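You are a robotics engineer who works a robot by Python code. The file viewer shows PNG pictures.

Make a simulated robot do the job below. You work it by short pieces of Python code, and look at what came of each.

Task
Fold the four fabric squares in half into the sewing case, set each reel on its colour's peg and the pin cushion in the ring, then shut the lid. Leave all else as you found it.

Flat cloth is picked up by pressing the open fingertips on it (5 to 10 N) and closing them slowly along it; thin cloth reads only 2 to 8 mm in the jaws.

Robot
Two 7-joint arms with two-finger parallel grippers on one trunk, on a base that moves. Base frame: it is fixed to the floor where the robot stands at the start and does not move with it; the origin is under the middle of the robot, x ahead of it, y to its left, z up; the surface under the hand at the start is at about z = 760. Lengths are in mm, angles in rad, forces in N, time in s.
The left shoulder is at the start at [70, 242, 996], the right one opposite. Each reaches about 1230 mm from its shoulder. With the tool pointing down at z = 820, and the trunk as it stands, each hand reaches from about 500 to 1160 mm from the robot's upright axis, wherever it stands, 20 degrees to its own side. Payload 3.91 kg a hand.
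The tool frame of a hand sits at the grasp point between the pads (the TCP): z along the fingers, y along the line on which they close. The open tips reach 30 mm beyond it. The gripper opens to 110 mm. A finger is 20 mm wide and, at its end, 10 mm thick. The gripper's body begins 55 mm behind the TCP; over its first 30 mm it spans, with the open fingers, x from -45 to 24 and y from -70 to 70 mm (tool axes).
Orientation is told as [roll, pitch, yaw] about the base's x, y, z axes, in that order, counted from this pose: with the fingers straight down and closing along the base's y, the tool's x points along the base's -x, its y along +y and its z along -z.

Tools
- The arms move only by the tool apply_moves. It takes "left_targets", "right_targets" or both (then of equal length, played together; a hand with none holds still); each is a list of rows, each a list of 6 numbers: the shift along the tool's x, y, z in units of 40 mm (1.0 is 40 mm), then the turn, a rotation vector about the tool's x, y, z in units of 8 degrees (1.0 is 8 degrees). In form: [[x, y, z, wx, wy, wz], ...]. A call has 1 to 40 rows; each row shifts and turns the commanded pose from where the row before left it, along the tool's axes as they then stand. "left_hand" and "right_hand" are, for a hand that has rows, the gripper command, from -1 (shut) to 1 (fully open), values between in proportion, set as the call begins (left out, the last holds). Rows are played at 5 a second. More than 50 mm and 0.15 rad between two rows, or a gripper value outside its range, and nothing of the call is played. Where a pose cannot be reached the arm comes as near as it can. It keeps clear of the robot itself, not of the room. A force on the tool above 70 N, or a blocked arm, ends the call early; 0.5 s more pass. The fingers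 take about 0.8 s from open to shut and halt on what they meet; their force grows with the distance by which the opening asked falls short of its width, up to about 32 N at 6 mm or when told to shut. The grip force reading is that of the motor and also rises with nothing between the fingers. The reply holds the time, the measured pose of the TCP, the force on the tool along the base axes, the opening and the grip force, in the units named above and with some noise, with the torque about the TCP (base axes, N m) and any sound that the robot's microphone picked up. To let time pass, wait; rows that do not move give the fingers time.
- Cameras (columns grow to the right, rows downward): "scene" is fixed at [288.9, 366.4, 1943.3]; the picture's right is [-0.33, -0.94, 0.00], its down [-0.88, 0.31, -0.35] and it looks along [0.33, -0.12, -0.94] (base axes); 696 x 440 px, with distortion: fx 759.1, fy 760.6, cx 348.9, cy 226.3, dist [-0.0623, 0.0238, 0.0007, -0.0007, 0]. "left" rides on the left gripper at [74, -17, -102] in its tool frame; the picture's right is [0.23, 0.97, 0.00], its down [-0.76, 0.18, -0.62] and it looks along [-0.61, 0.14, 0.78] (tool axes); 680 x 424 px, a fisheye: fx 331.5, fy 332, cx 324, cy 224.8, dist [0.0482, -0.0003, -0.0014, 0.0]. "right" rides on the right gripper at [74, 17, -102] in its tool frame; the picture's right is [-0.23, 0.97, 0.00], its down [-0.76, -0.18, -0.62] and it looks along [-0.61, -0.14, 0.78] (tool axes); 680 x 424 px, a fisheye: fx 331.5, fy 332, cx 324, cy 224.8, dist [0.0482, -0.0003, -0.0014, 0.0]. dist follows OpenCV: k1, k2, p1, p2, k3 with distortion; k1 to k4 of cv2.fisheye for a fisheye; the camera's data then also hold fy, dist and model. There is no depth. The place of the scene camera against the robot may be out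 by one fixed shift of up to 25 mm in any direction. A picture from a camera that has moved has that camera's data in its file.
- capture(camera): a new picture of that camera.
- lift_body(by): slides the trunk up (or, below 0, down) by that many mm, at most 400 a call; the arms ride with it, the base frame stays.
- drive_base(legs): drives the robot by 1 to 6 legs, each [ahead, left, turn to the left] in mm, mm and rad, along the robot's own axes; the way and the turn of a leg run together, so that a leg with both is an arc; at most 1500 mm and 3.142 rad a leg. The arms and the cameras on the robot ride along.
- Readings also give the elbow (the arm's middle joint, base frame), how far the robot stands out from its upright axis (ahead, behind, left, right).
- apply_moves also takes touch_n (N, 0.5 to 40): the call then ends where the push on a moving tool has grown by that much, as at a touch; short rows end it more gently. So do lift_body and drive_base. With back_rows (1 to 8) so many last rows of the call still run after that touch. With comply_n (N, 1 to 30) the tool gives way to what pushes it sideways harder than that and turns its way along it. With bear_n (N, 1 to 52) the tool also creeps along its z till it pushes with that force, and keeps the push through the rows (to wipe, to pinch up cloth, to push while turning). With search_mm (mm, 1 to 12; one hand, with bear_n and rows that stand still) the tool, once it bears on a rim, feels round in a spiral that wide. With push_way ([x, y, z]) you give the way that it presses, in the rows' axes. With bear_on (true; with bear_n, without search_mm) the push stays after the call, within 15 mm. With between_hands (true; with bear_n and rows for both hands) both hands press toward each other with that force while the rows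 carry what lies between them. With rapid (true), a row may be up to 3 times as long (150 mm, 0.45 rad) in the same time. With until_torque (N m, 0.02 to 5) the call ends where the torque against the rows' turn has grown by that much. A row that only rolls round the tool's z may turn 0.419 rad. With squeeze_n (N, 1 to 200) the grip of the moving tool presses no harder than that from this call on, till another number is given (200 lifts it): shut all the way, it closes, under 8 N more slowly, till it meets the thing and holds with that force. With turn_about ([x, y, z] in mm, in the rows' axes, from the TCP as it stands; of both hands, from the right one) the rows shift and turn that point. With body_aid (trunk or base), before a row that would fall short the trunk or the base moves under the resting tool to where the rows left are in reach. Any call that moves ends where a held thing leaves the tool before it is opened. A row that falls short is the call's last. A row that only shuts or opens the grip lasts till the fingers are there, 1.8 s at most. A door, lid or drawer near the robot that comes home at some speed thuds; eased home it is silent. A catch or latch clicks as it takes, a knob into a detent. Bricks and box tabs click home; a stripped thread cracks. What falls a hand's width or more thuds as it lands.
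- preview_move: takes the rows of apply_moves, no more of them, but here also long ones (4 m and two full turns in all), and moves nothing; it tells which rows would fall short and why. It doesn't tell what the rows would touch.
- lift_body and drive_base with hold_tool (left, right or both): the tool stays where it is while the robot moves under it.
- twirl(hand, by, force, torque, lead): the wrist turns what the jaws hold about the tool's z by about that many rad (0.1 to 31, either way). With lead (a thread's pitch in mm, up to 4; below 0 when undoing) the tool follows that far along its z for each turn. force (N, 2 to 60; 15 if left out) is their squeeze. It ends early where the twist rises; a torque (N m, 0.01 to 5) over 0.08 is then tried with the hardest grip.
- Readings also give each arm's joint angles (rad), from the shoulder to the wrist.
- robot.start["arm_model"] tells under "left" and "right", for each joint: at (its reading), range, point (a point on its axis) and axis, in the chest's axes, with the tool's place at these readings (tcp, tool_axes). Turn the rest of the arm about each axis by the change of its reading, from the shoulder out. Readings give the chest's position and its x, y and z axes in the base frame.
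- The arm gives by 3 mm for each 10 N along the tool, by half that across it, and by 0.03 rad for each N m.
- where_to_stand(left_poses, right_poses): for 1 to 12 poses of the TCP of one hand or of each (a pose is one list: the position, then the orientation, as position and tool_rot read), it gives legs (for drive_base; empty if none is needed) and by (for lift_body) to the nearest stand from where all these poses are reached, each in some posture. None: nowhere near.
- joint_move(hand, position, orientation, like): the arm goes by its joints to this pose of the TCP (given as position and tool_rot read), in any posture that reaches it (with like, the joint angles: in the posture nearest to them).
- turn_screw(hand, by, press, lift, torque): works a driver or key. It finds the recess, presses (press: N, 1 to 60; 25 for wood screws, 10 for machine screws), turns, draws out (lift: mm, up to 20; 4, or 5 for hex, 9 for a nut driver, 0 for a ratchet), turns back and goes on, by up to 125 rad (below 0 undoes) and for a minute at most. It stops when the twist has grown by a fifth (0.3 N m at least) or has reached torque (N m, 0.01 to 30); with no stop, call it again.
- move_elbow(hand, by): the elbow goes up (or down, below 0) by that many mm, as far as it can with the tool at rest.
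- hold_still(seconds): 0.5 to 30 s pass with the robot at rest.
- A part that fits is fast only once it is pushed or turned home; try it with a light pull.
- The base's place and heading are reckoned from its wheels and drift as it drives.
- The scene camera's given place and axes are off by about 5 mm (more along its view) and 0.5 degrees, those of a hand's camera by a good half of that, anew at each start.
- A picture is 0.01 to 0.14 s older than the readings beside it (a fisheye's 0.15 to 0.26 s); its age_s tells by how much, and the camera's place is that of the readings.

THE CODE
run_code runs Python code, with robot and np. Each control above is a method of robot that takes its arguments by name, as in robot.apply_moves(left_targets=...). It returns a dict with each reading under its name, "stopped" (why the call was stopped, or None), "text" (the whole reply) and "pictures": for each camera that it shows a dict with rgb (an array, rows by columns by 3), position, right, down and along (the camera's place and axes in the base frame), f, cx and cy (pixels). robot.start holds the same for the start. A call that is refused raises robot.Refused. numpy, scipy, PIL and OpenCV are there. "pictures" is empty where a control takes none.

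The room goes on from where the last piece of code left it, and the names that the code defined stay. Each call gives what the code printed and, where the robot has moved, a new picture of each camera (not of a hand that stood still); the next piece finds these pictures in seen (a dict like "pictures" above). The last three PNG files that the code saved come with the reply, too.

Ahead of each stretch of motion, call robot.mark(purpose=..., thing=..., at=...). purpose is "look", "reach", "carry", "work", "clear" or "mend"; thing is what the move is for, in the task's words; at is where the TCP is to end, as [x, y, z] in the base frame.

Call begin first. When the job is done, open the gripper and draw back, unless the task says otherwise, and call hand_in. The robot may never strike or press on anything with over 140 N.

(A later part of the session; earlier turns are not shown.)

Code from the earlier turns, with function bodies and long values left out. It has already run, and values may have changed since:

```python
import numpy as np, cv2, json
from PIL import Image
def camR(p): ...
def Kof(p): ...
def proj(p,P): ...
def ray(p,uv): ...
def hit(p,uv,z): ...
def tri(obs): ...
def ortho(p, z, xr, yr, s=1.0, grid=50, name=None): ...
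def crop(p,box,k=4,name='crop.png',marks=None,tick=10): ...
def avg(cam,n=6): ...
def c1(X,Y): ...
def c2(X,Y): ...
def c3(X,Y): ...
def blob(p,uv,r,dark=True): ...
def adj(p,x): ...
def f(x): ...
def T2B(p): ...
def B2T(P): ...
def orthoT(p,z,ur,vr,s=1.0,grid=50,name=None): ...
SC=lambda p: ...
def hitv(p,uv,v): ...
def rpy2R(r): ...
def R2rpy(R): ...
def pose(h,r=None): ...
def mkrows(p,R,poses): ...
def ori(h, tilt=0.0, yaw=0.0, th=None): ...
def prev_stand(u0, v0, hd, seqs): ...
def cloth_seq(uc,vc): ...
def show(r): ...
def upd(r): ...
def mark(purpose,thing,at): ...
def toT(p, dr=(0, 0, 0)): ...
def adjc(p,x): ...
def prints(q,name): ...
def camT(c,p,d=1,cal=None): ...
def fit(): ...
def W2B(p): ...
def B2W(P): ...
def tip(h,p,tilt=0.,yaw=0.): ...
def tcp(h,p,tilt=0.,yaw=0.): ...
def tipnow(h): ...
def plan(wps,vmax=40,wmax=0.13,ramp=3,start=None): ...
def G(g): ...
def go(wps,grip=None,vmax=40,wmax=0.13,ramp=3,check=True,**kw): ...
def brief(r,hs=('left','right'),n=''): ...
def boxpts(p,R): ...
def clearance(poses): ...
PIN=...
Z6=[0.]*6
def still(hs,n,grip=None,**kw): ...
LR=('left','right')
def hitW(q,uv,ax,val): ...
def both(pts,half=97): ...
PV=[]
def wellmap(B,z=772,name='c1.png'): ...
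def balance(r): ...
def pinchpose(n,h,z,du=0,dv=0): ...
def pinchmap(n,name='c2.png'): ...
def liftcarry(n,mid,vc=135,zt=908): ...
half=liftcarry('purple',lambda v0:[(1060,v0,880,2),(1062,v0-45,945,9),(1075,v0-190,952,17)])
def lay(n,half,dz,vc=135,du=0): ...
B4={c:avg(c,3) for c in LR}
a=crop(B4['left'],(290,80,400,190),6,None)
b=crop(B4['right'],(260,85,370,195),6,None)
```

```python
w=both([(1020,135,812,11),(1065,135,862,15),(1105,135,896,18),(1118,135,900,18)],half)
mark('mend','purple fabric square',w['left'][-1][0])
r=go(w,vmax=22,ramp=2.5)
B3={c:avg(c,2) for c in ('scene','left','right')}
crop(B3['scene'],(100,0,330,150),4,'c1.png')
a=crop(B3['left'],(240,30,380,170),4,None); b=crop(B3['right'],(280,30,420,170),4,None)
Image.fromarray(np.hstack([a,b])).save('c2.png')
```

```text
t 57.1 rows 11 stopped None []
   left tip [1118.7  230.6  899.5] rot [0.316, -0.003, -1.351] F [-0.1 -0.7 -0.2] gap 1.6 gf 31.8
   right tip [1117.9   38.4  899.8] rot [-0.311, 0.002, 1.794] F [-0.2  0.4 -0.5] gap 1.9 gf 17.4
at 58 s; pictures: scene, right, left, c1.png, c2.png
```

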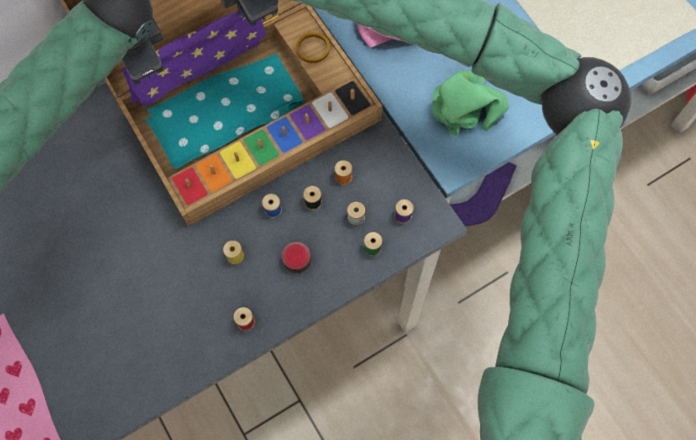

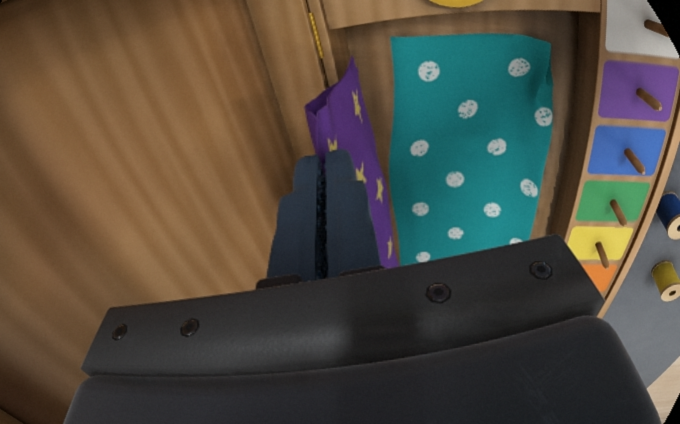

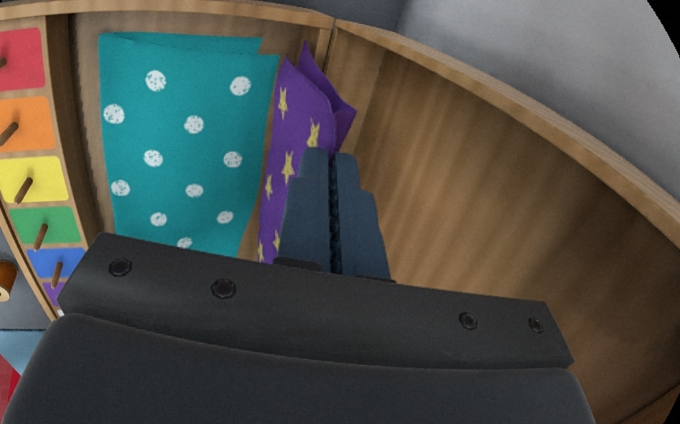

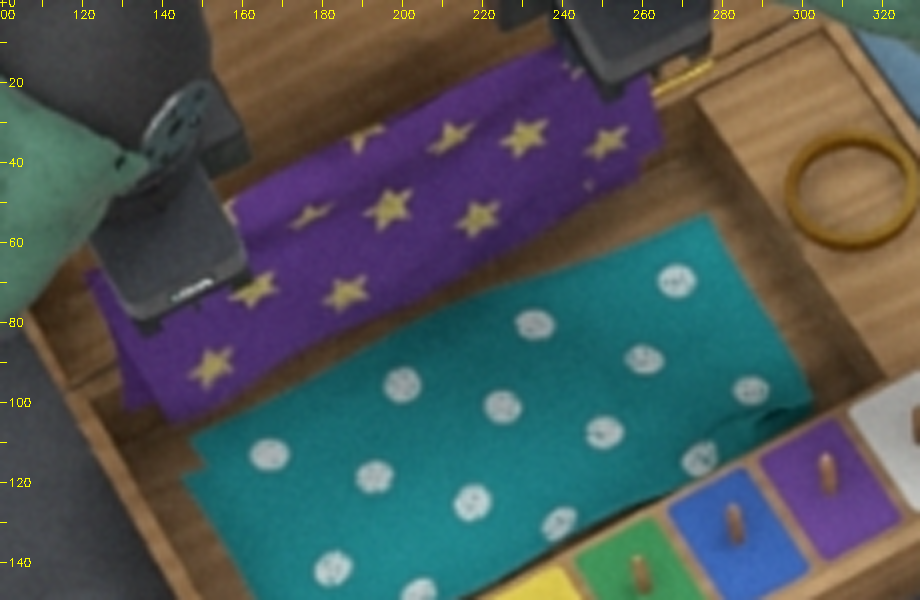

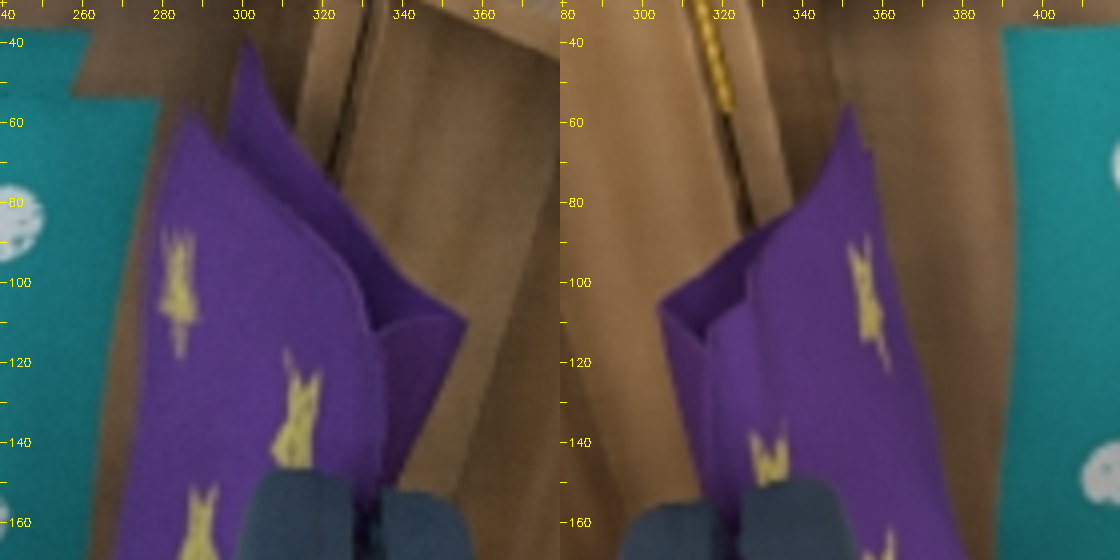

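```python
def lay(n,half,zf,L,vc=135,uend=992,purpose='carry'):
    # zf: top of what lies in the well; L: shorter hanging length
    w=both([(1116,vc,zf+L+3,18),(1102,vc,zf+L-8,18),(1078,vc,zf+L-24,16),(1048,vc,zf+58,13),(1018,vc,zf+31,10),(uend,vc,zf+8,7)],half)
    mark(purpose,n+' fabric square',w['left'][-1][0])
    r=go(w,vmax=17,ramp=2.5)
    B4={c:avg(c,2) for c in LR}
    a=crop(B4['left'],(290,80,400,190),5,None); b=crop(B4['right'],(260,85,370,195),5,None)
    Image.fromarray(np.hstack([a,b])).save('c2.png'); wellmap(B4,zf+2)
    return r
r=lay('purple',half,772,105,purpose='mend')
```

```text
t 60.8 rows 13 stopped None []
   left tip [991.7 231.2 780.7] rot [0.119, 0.004, -1.349] F [ 0.1 -0.1  0.4] gap 1.6 gf 32.6
   right tip [991.9  39.7 779.7] rot [-0.124, -0.004, 1.791] F [ 0.3 -0.1 -0.1] gap 1.9 gf 16.9
at 61 s; pictures: scene, right, left, c2.png, c1.png
```

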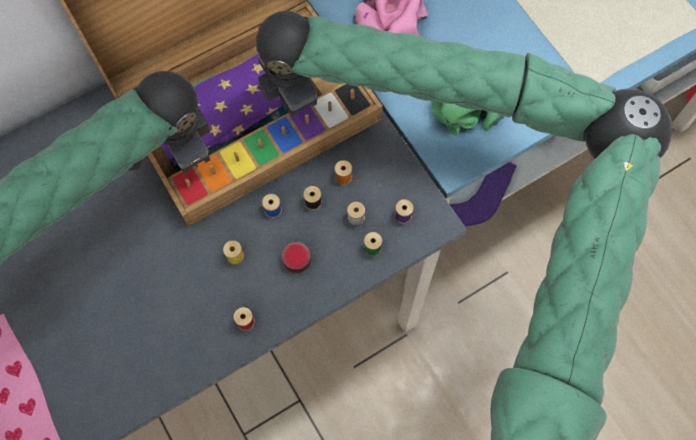

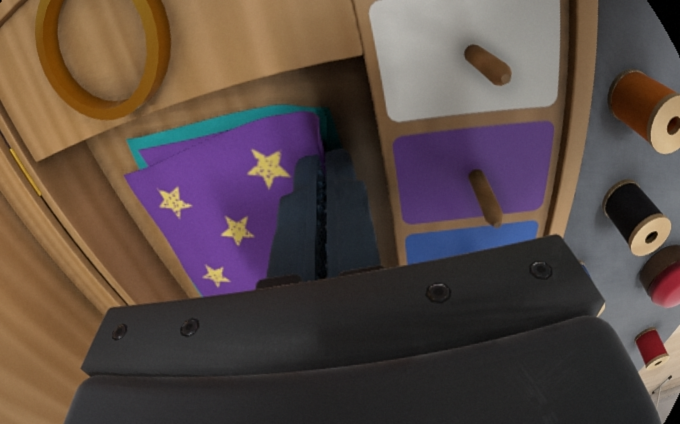

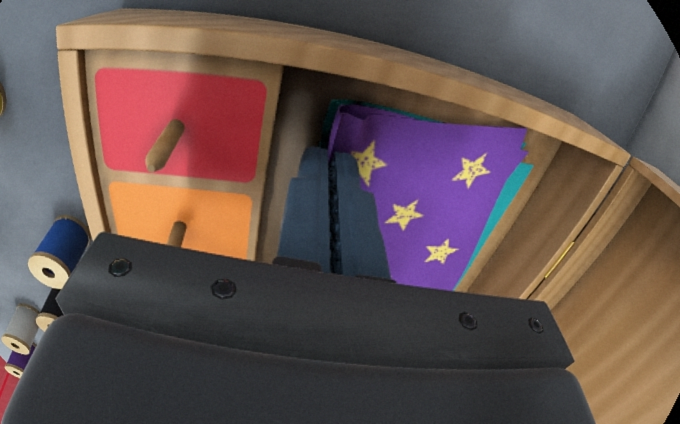

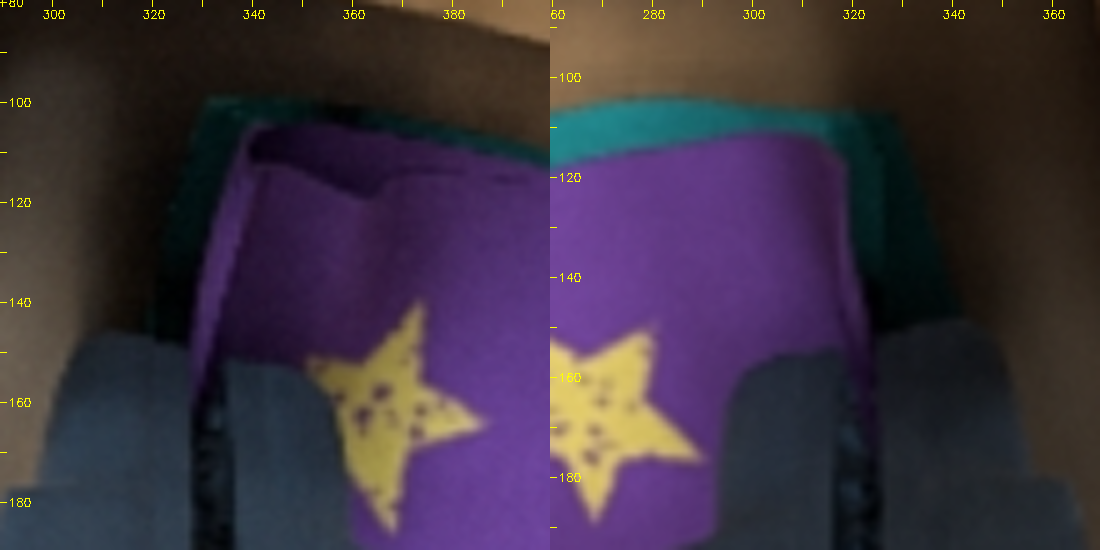

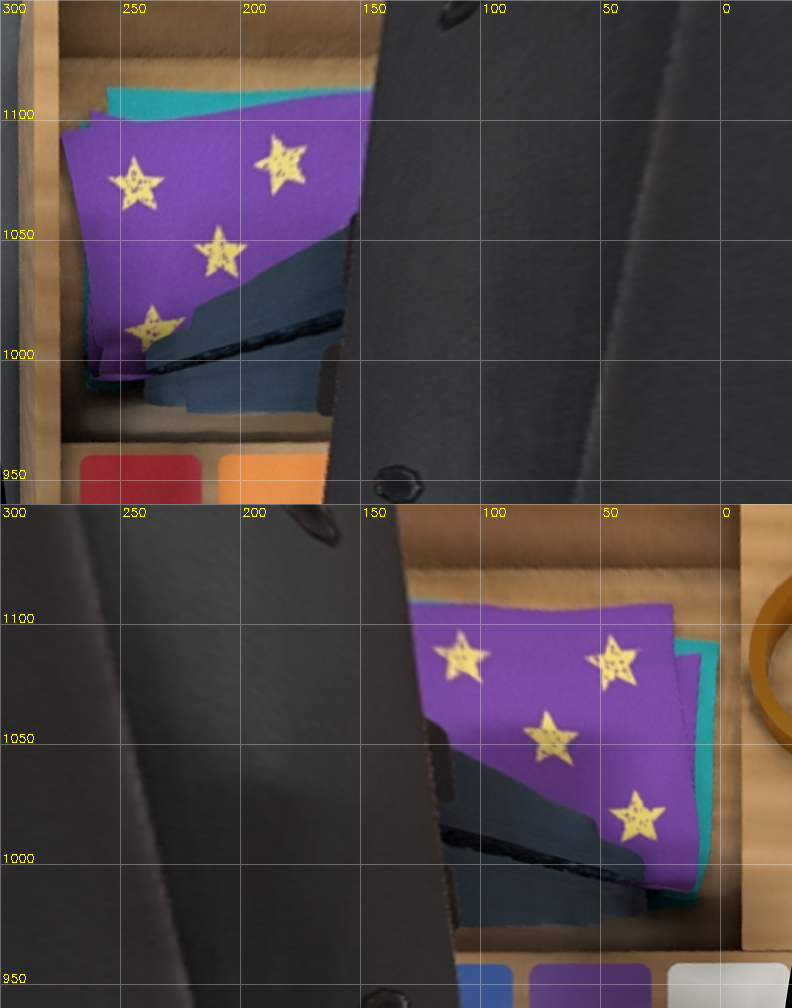

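```python
def release(n,half,zf,vc=135,uend=992,end=(985,150,880,3)):
    w=both([(uend-2,vc,zf+12,7),(uend-7,vc,zf+22,7),(uend-10,vc,zf+46,6),end],half)
    mark('clear',n+' fabric square',w['left'][-1][0])
    still(LR,2,{'left':16,'right':16},squeeze_n=200)
    r=go(w,vmax=22,ramp=4)
    B={c:avg(c,2) for c in ('scene','left','right')}; wellmap(B,zf+3); return B
B6=release('purple',half,772)
```

```text
t 61.6 rows 2 stopped None []
   left tip [991.8 230.7 781. ] rot [0.117, 0.004, -1.351] F [ 0.2 -0.5  0.3] gap 15.8 gf 0.1
   right tip [992.6  40.1 779.9] rot [-0.124, -0.004, 1.791] F [-0.  -0.2  0.1] gap 15.8 gf 0.1
t 63.9 rows 9 stopped None []
   left tip [984.8 246.3 879.8] rot [0.052, -0.002, -1.349] F [ 0.2 -0.2 -0.1] gap 15.8 gf 0.0
   right tip [984.3  53.7 880. ] rot [-0.052, 0.0, 1.791] F [ 0.5  0.1 -0.3] gap 15.8 gf 0.2
at 64 s; pictures: scene, right, left, c1.png
```

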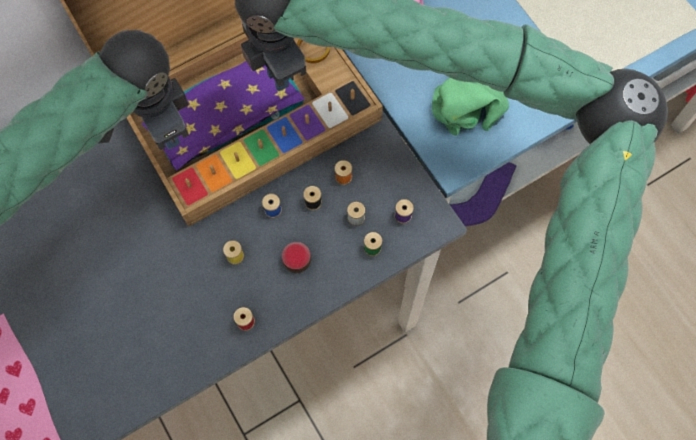

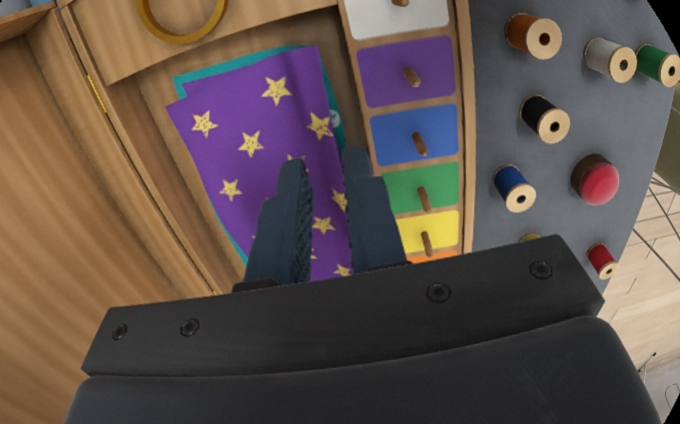

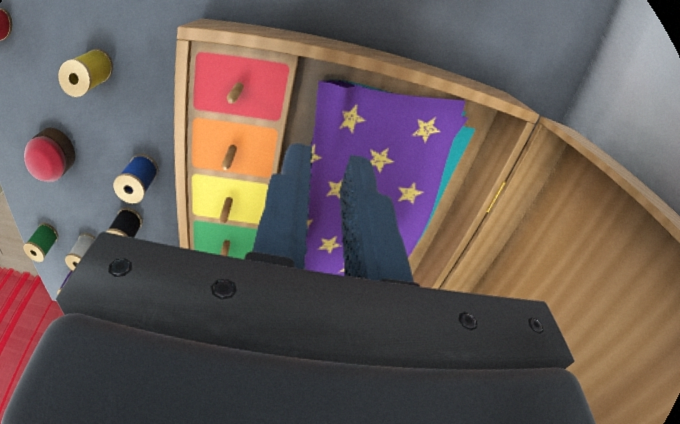

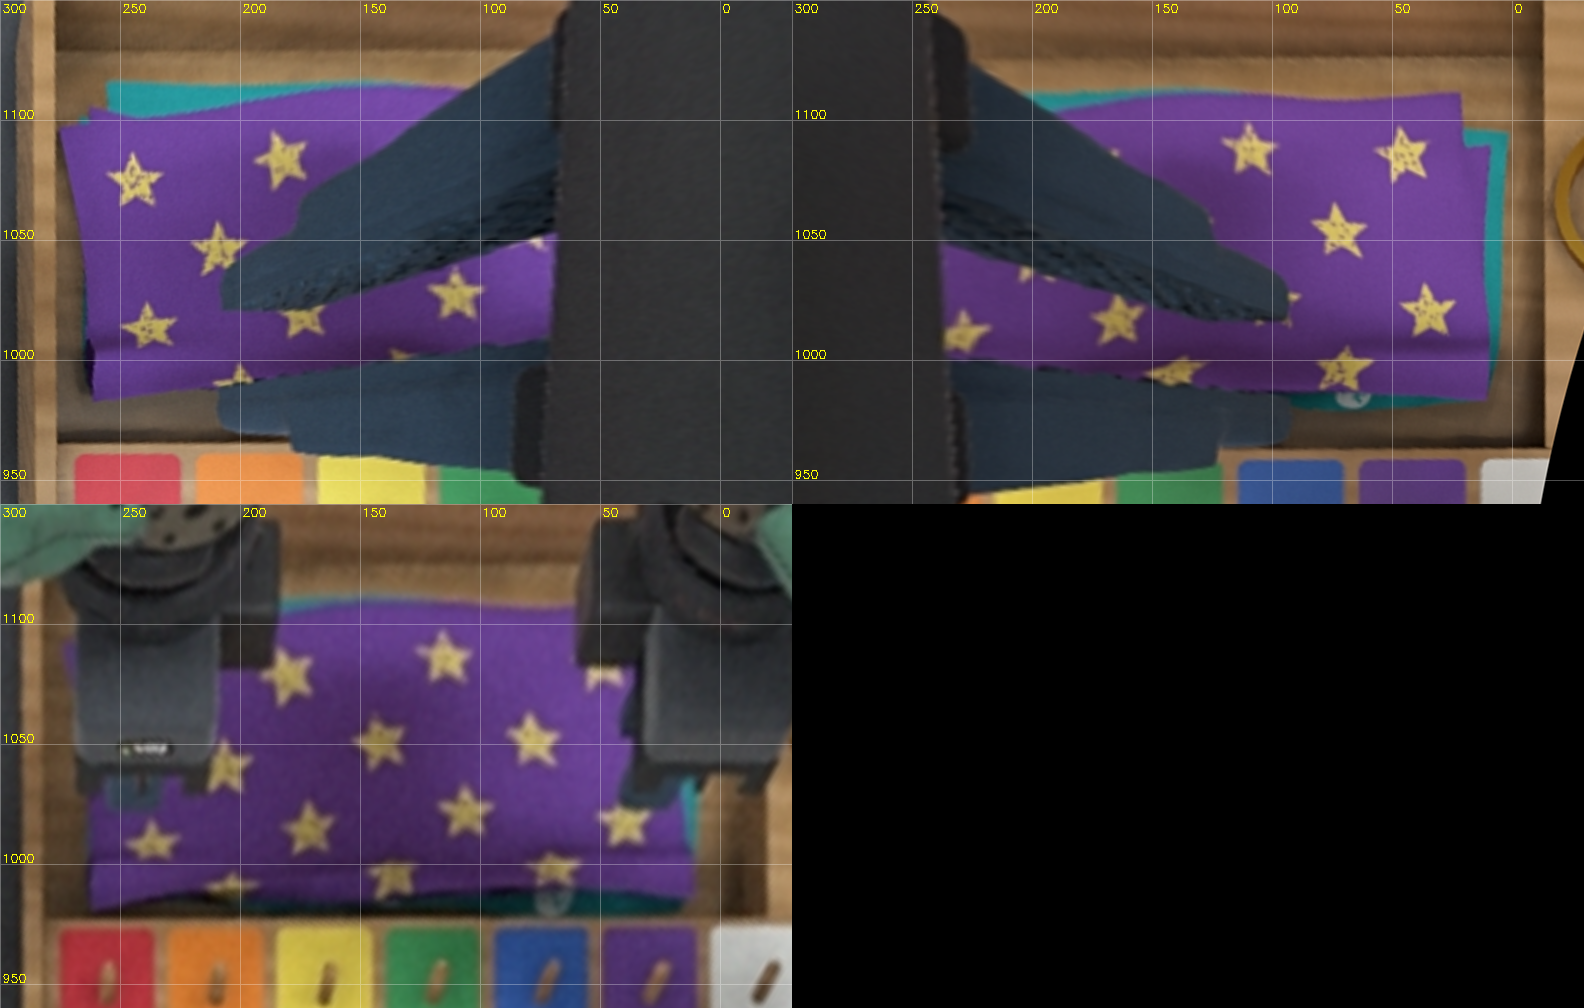

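```python
for c in LR: PV.append((c,B6[c]))
def pinchpose(n,h,z,du=0,dv=0): return tip(h,(PIN[n][h][0]+du,PIN[n][h][1]+dv,z),-0.15 if h=='left' else -0.25)
n='pink'
w={h:[pinchpose(n,h,885,95,-270),pinchpose(n,h,835,8,-22),pinchpose(n,h,795),pinchpose(n,h,764.5)] for h in LR}
mark('reach','pink fabric square',w['left'][-1][0])
r=go(w,{'left':44,'right':44},vmax=42,ramp=4)
mark('work','pink fabric square',pinchpose(n,'left',761)[0])
r=still(LR,5,bear_n=9); d=balance(r)
```

```text
t 69.2 rows 21 stopped None []
   left tip [786.2 828.8 762.3] rot [0.0, -0.007, -1.351] F [-0.3 -0.2  0.2] gap 43.7 gf 0.0
   right tip [787.7 633.4 762.4] rot [0.005, 0.005, 1.789] F [ 0.1 -0.   0. ] gap 44.0 gf 0.1
t 70.4 rows 5 stopped None []
   left tip [786.2 829.1 761.1] rot [0.0, -0.005, -1.351] F [-2.2 -0.6  9.9] gap 43.7 gf 0.0
   right tip [787.7 633.9 760.4] rot [0.0, 0.003, 1.789] F [-0.8 -1.   9.6] gap 43.7 gf 0.1
load centre along depth (mm) {'left': 5.0, 'right': 19.0}
at 70 s; pictures: scene, right, left
```

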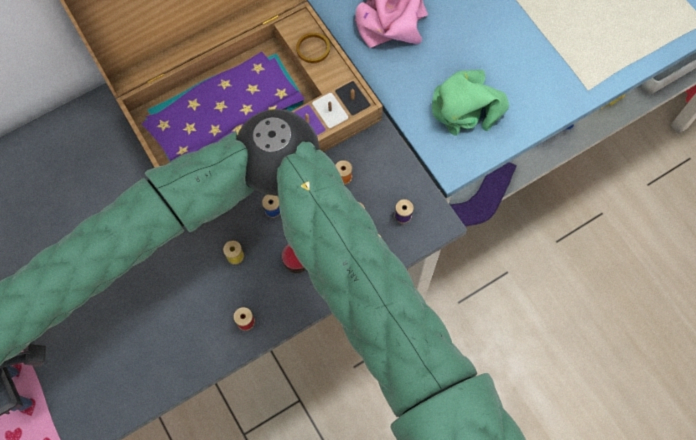

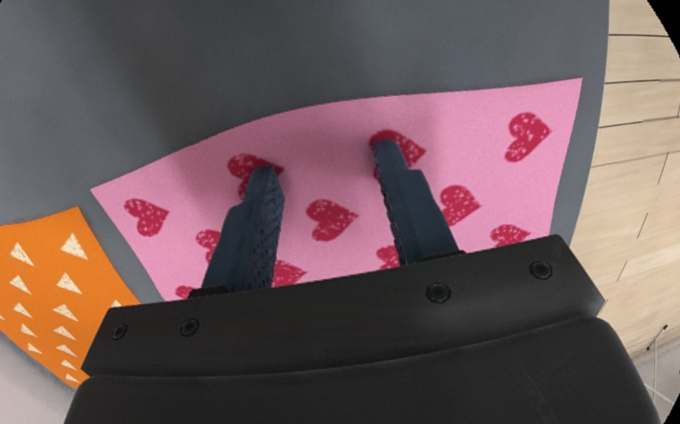

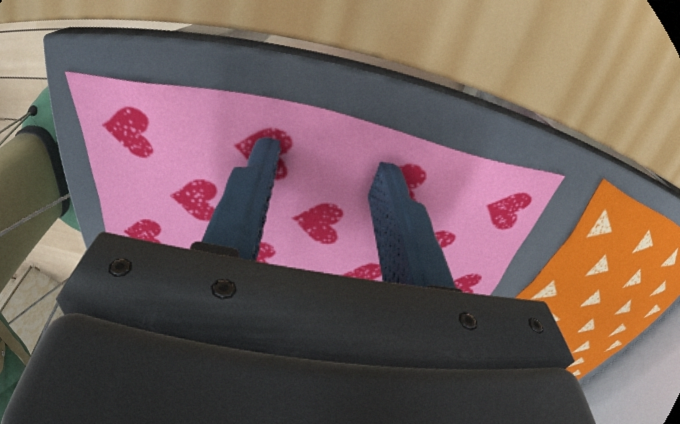

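```python
def even(r,d):
    kw={}
    for h,s in(('left',-1),('right',1)):
        a=(d[h]-4)*r[h+'_force'][2]*3e-5 if abs(d[h]-4)>6 else 0.
        kw[h+'_targets']=[[0,0,0,float(s*a/np.radians(8)),0,0],Z6]
    r=upd(robot.apply_moves(bear_n=9,**kw)); brief(r); return balance(r)
d=even(r,d)
r=still(LR,8,{'left':0,'right':0},bear_n=9,squeeze_n=7.5)
pinchmap('pink')
```

```text
t 71.0 rows  stopped None []
   left tip [786.2 829.2 761.1] rot [0.0, -0.005, -1.351] F [-2.4 -0.8  9.8] gap 43.7 gf 0.0
   right tip [787.7 633.8 760.3] rot [0.0, 0.005, 1.789] F [-1.1 -0.9  9.6] gap 44.0 gf 0.1
load centre along depth (mm) {'left': 4.4, 'right': 5.0}
t 76.4 rows 8 stopped None []
   left tip [785.4 828.8 761. ] rot [-0.002, -0.002, -1.351] F [-2.9 -0.4  7.8] gap 3.4 gf 6.7
   right tip [786.6 634.3 760.4] rot [0.002, 0.003, 1.787] F [-3.1  1.2  9.3] gap 2.5 gf 8.0
at 76 s; pictures: scene, right, left, c2.png
```

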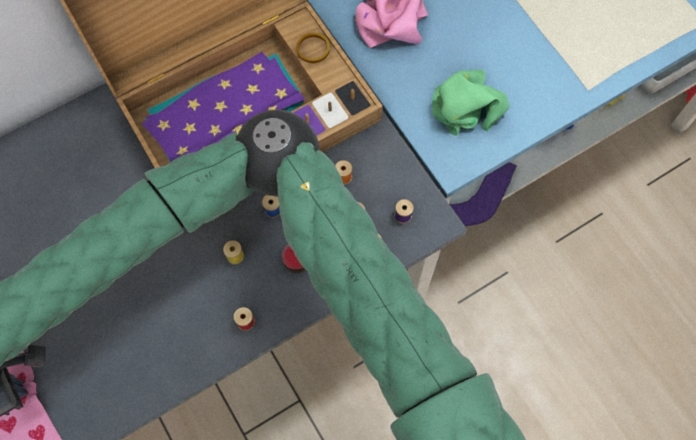

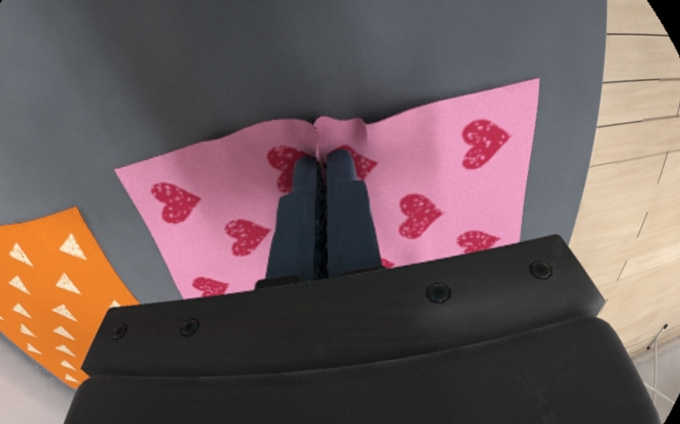

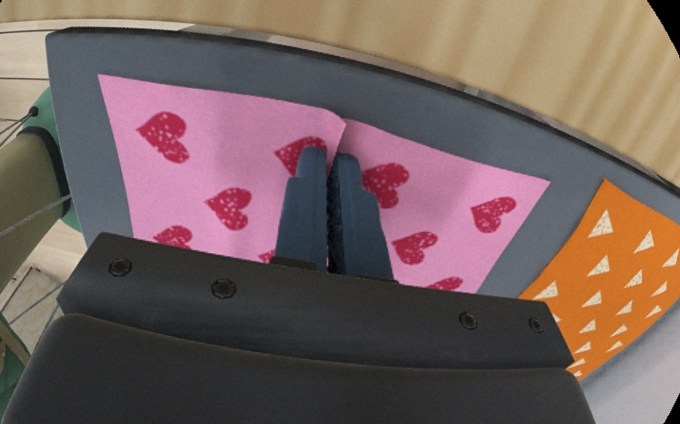

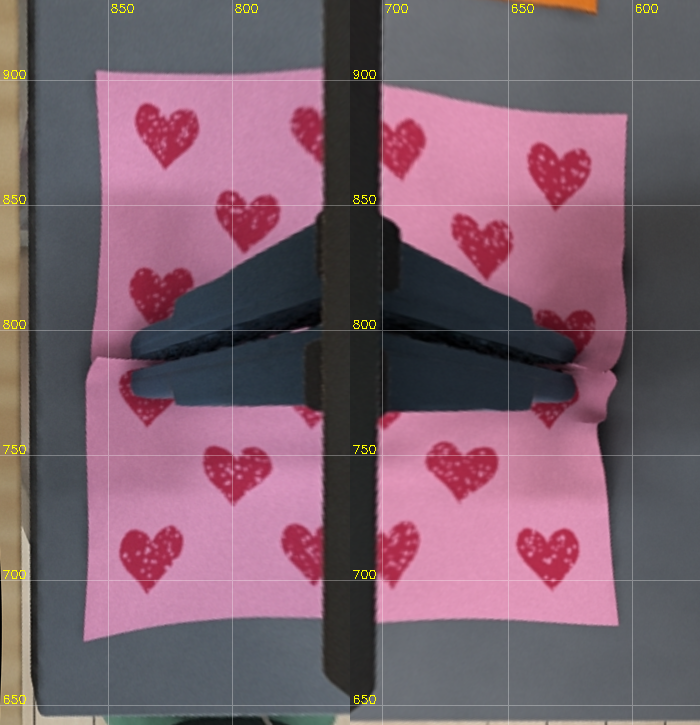

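```python
def liftcarry(n,mid,vc=136,zt=906):
    p={h:tipnow(h) for h in LR}; half=(p['left'][1]-p['right'][1])/2-0.3; v0=(p['left'][1]+p['right'][1])/2
    w=both(mid(v0)+[(1104,vc+6,948,19),(1117,vc,zt,18)],half)
    for h in LR: w[h]=[tip(h,(p[h][0],p[h][1],800))]+w[h]
    mark('carry',n+' fabric square',w['left'][-1][0])
    go(w,{'left':0,'right':0},vmax=34,ramp=5,squeeze_n=30)
    return half
half=liftcarry('pink',lambda v0:[(790,v0-3,880,1),(840,v0-65,945,4),(1000,440,956,12),(1072,260,954,17)])
```

```text
t 83.8 rows 31 stopped None []
   left tip [1117.6  233.4  902.7] rot [0.318, 0.002, -1.351] F [-0.1 -0.7 -0.4] gap 1.6 gf 31.7
   right tip [1120.1   40.1  901.7] rot [-0.314, -0.002, 1.796] F [ 0.1  0.7 -1. ] gap 2.2 gf 31.6
at 84 s; pictures: scene, right, left
```

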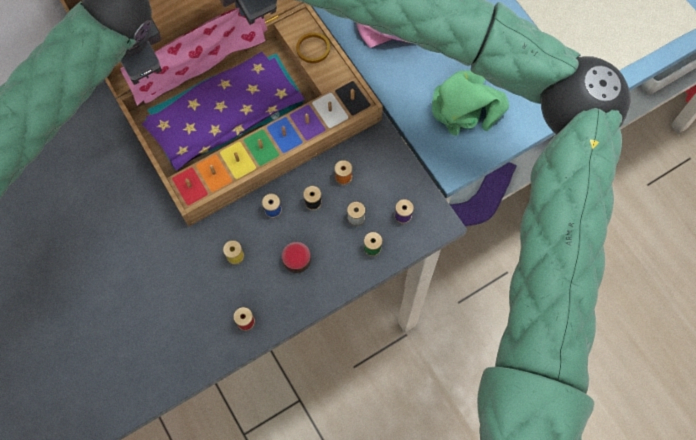

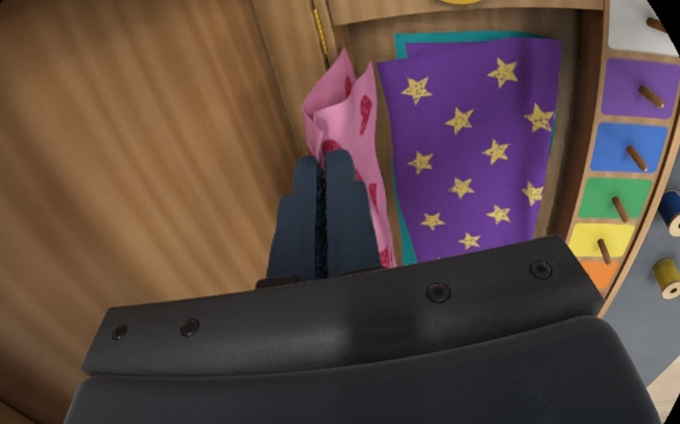

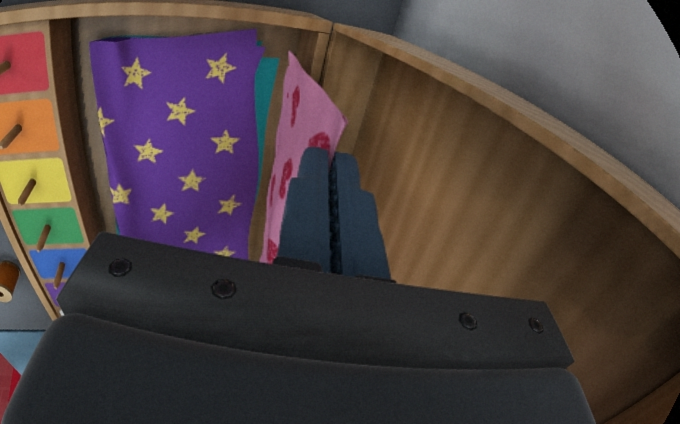

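```python
r=lay('pink',half,777,98,vc=136,uend=997)
```

```text
t 87.1 rows 13 stopped None []
   left tip [996.2 232.6 785.9] rot [0.124, 0.0, -1.349] F [ 0.3 -0.5 -0.4] gap 1.6 gf 32.3
   right tip [996.3  38.8 786. ] rot [-0.122, 0.002, 1.787] F [ 0.3  0.3 -0.4] gap 2.2 gf 32.2
at 87 s; pictures: scene, right, left, c2.png, c1.png
```

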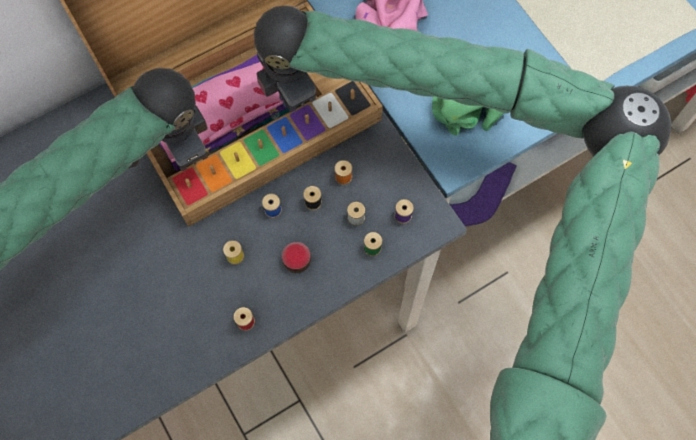

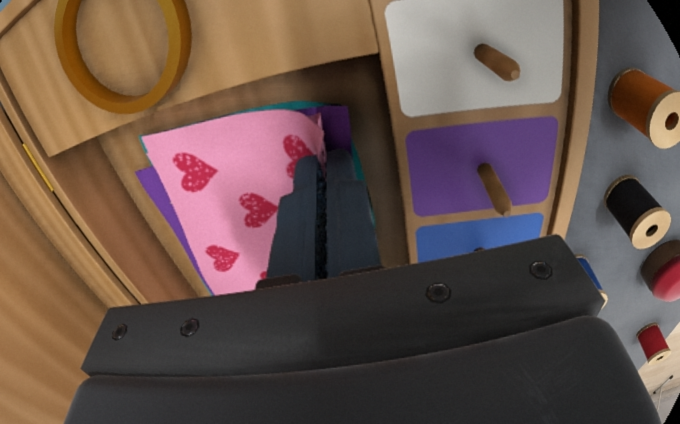

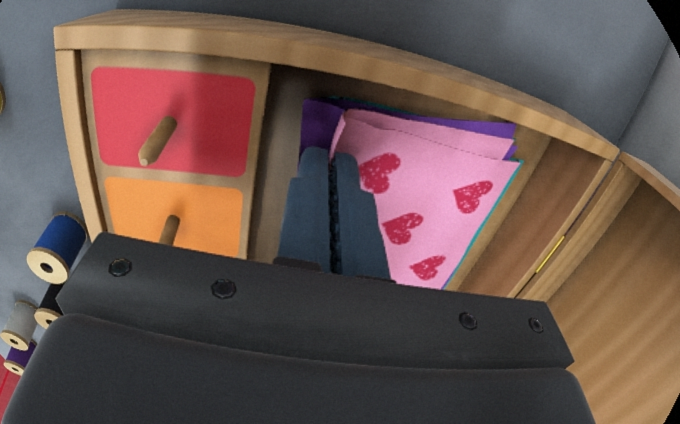

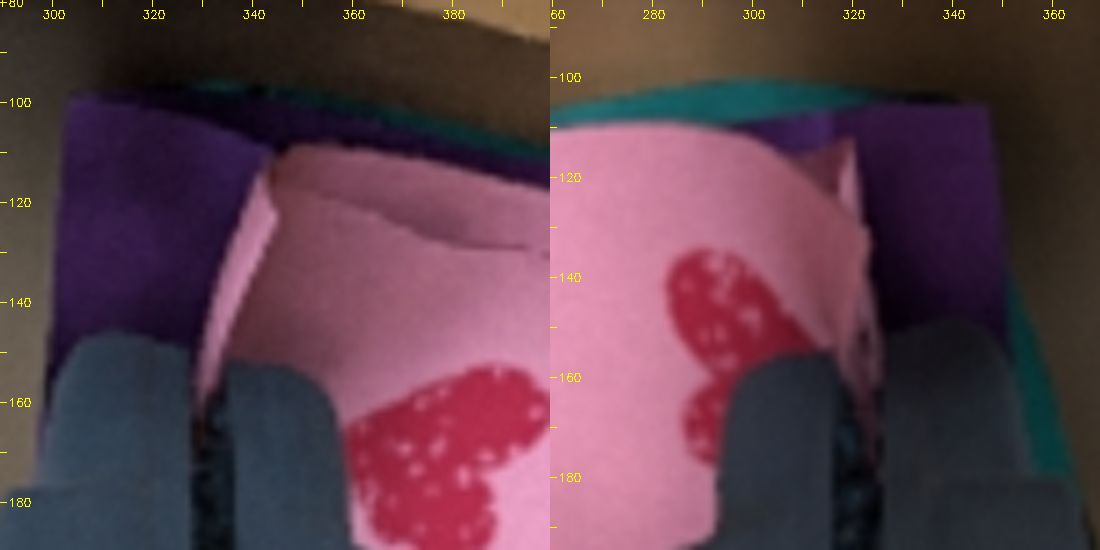

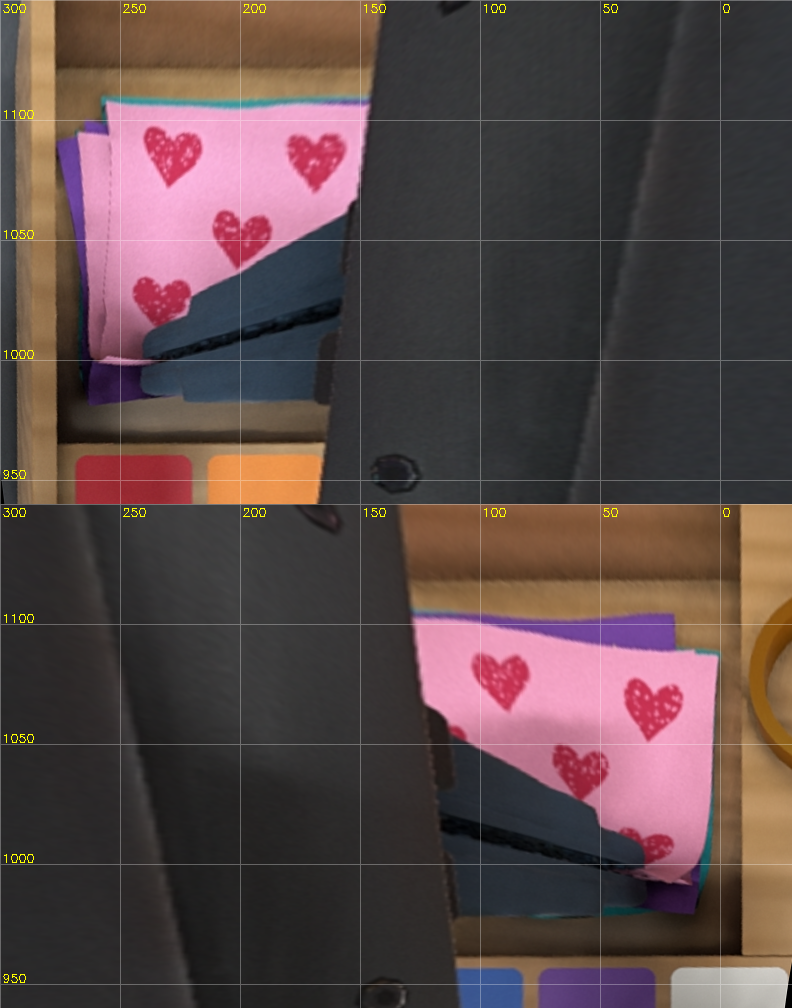

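```python
B7=release('pink',half,777,vc=136,uend=997,end=(995,152,880,3))
for c in LR: PV.append((c,B7[c]))
```

```text
t 88.0 rows 2 stopped None []
   left tip [996.3 232.3 785.2] rot [0.122, 0.002, -1.349] F [-0.  -0.2 -0.2] gap 15.8 gf 0.0
   right tip [996.4  38.5 786.2] rot [-0.122, 0.002, 1.787] F [0.4 0.  0. ] gap 16.1 gf 0.0
t 90.3 rows 9 stopped None []
   left tip [995.7 249.8 879.9] rot [0.051, 0.002, -1.351] F [ 0.  -0.4 -0.4] gap 15.8 gf 0.0
   right tip [995.   55.  879.2] rot [-0.054, -0.002, 1.796] F [ 0.4 -0.1 -0.2] gap 16.1 gf 0.1
at 90 s; pictures: scene, right, left, c1.png
```

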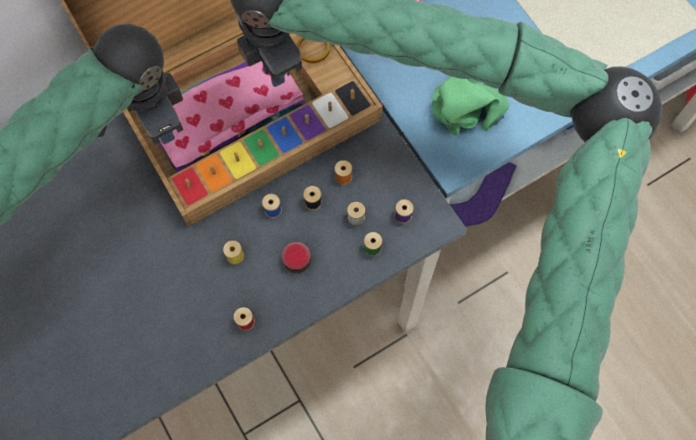

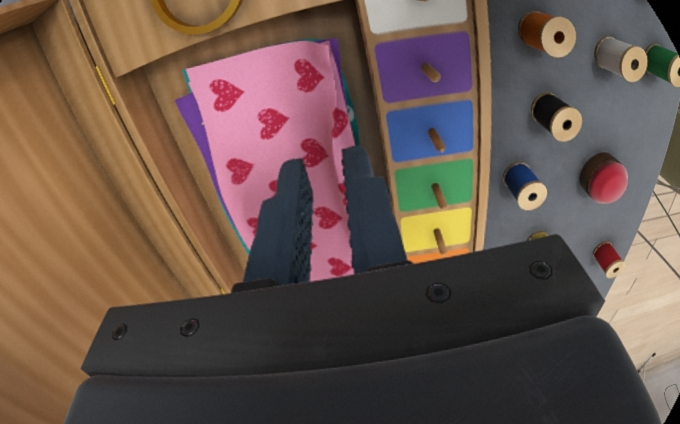

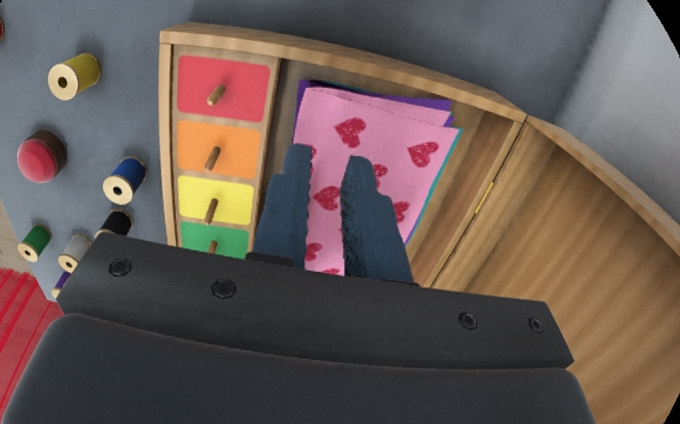

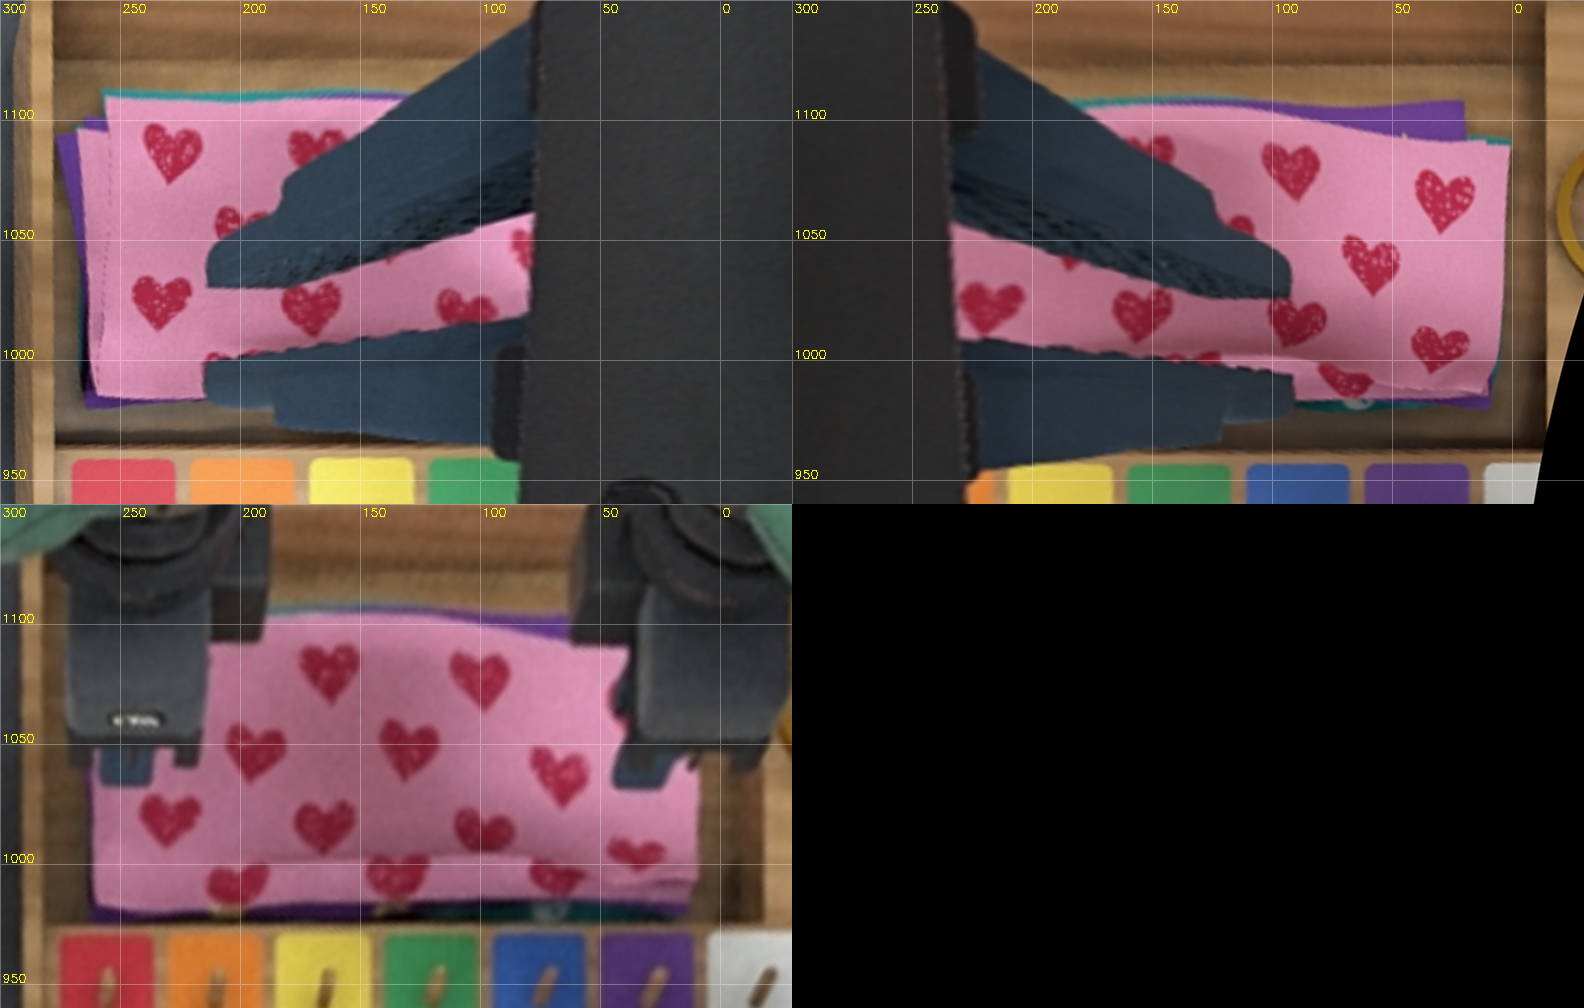

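```python
PIN['orange']={'left':(1067,829),'right':(1058,634)}
def pinchpose(n,h,z,du=0,dv=0): return tip(h,(PIN[n][h][0]+du,PIN[n][h][1]+dv,z),-0.15)
n='orange'
w={h:[pinchpose(n,h,882,-30,-280),pinchpose(n,h,832,-3,-22),pinchpose(n,h,795),pinchpose(n,h,765.5)] for h in LR}
mark('reach','orange fabric square',w['left'][-1][0])
r=go(w,{'left':42,'right':42},vmax=42,ramp=4)
mark('work','orange fabric square',pinchpose(n,'left',761)[0])
r=still(LR,5,bear_n=9); d=balance(r)
pinchmap('orange')
```

```text
t 95.4 rows 20 stopped None []
   left tip [1066.4  828.1  762.2] rot [0.0, -0.005, -1.353] F [ 0.6  0.3 -0.5] gap 41.9 gf 0.1
   right tip [1059.4  633.7  764.6] rot [0.003, 0.0, 1.787] F [0.2 0.1 0.1] gap 42.2 gf 0.0
t 96.7 rows 5 stopped None []
   left tip [1067.  828.  761.] rot [0.002, -0.004, -1.353] F [ 2.5  0.6 10.8] gap 41.5 gf 0.0
   right tip [1058.8  633.6  760.7] rot [0.002, 0.0, 1.787] F [-1.5 -1.5  9.3] gap 41.9 gf 0.0
load centre along depth (mm) {'left': -15.9, 'right': 5.9}
at 97 s; pictures: scene, right, left, c2.png
```

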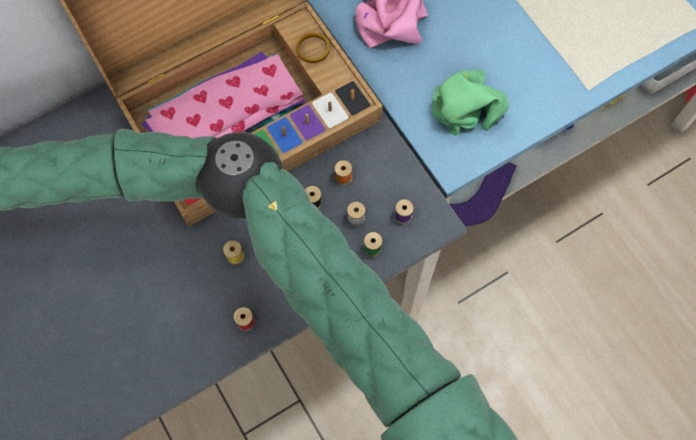

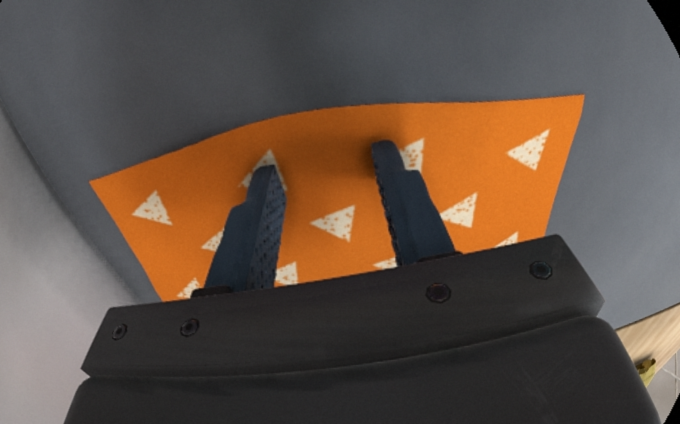

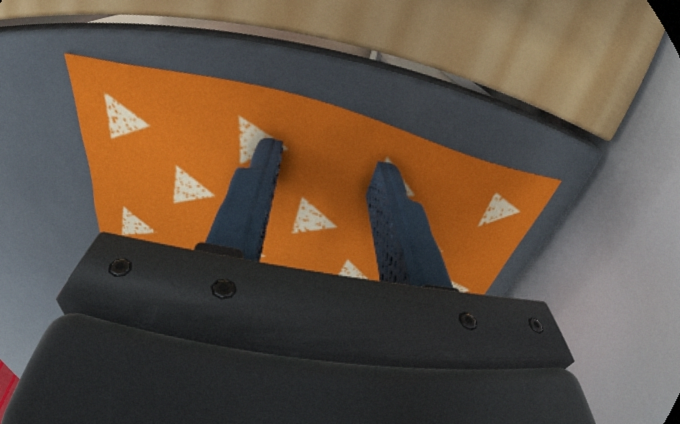

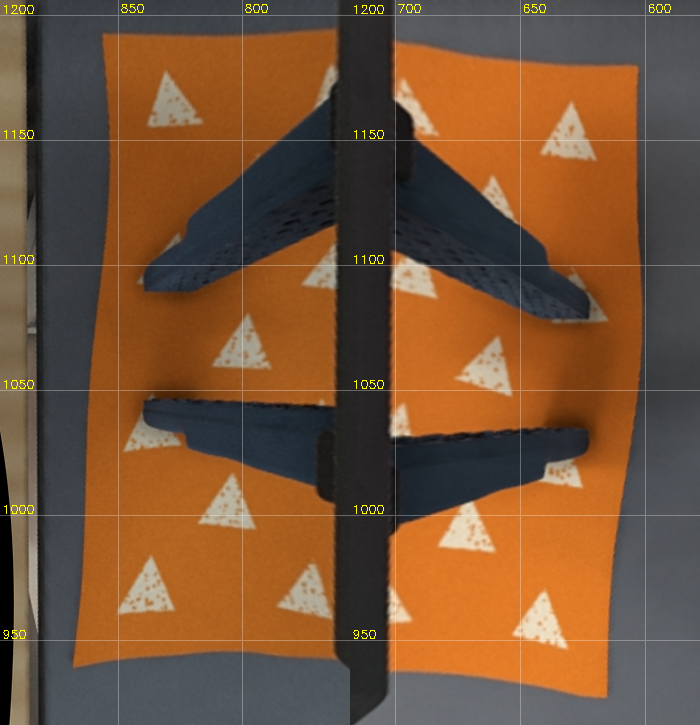

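```python
d=even(r,d)
r=still(LR,8,{'left':0,'right':0},bear_n=9,squeeze_n=7.5)
pinchmap('orange')
```

```text
t 97.3 rows  stopped None []
   left tip [1066.9  828.   761. ] rot [-0.003, -0.007, -1.351] F [1.4 0.3 8.4] gap 41.9 gf 0.6
   right tip [1058.9  633.6  760.7] rot [0.002, 0.002, 1.787] F [-1.7 -1.9  9.7] gap 41.9 gf 0.1
load centre along depth (mm) {'left': 19.6, 'right': 10.1}
t 102.3 rows 8 stopped None []
   left tip [1066.8  828.1  761.1] rot [-0.009, -0.009, -1.349] F [-2.7 -1.7  9.2] gap 4.0 gf 5.6
   right tip [1059.5  634.   760.7] rot [-0.002, 0.002, 1.791] F [1.7 2.  8.4] gap 2.2 gf 10.3
at 102 s; pictures: scene, right, left, c2.png
```

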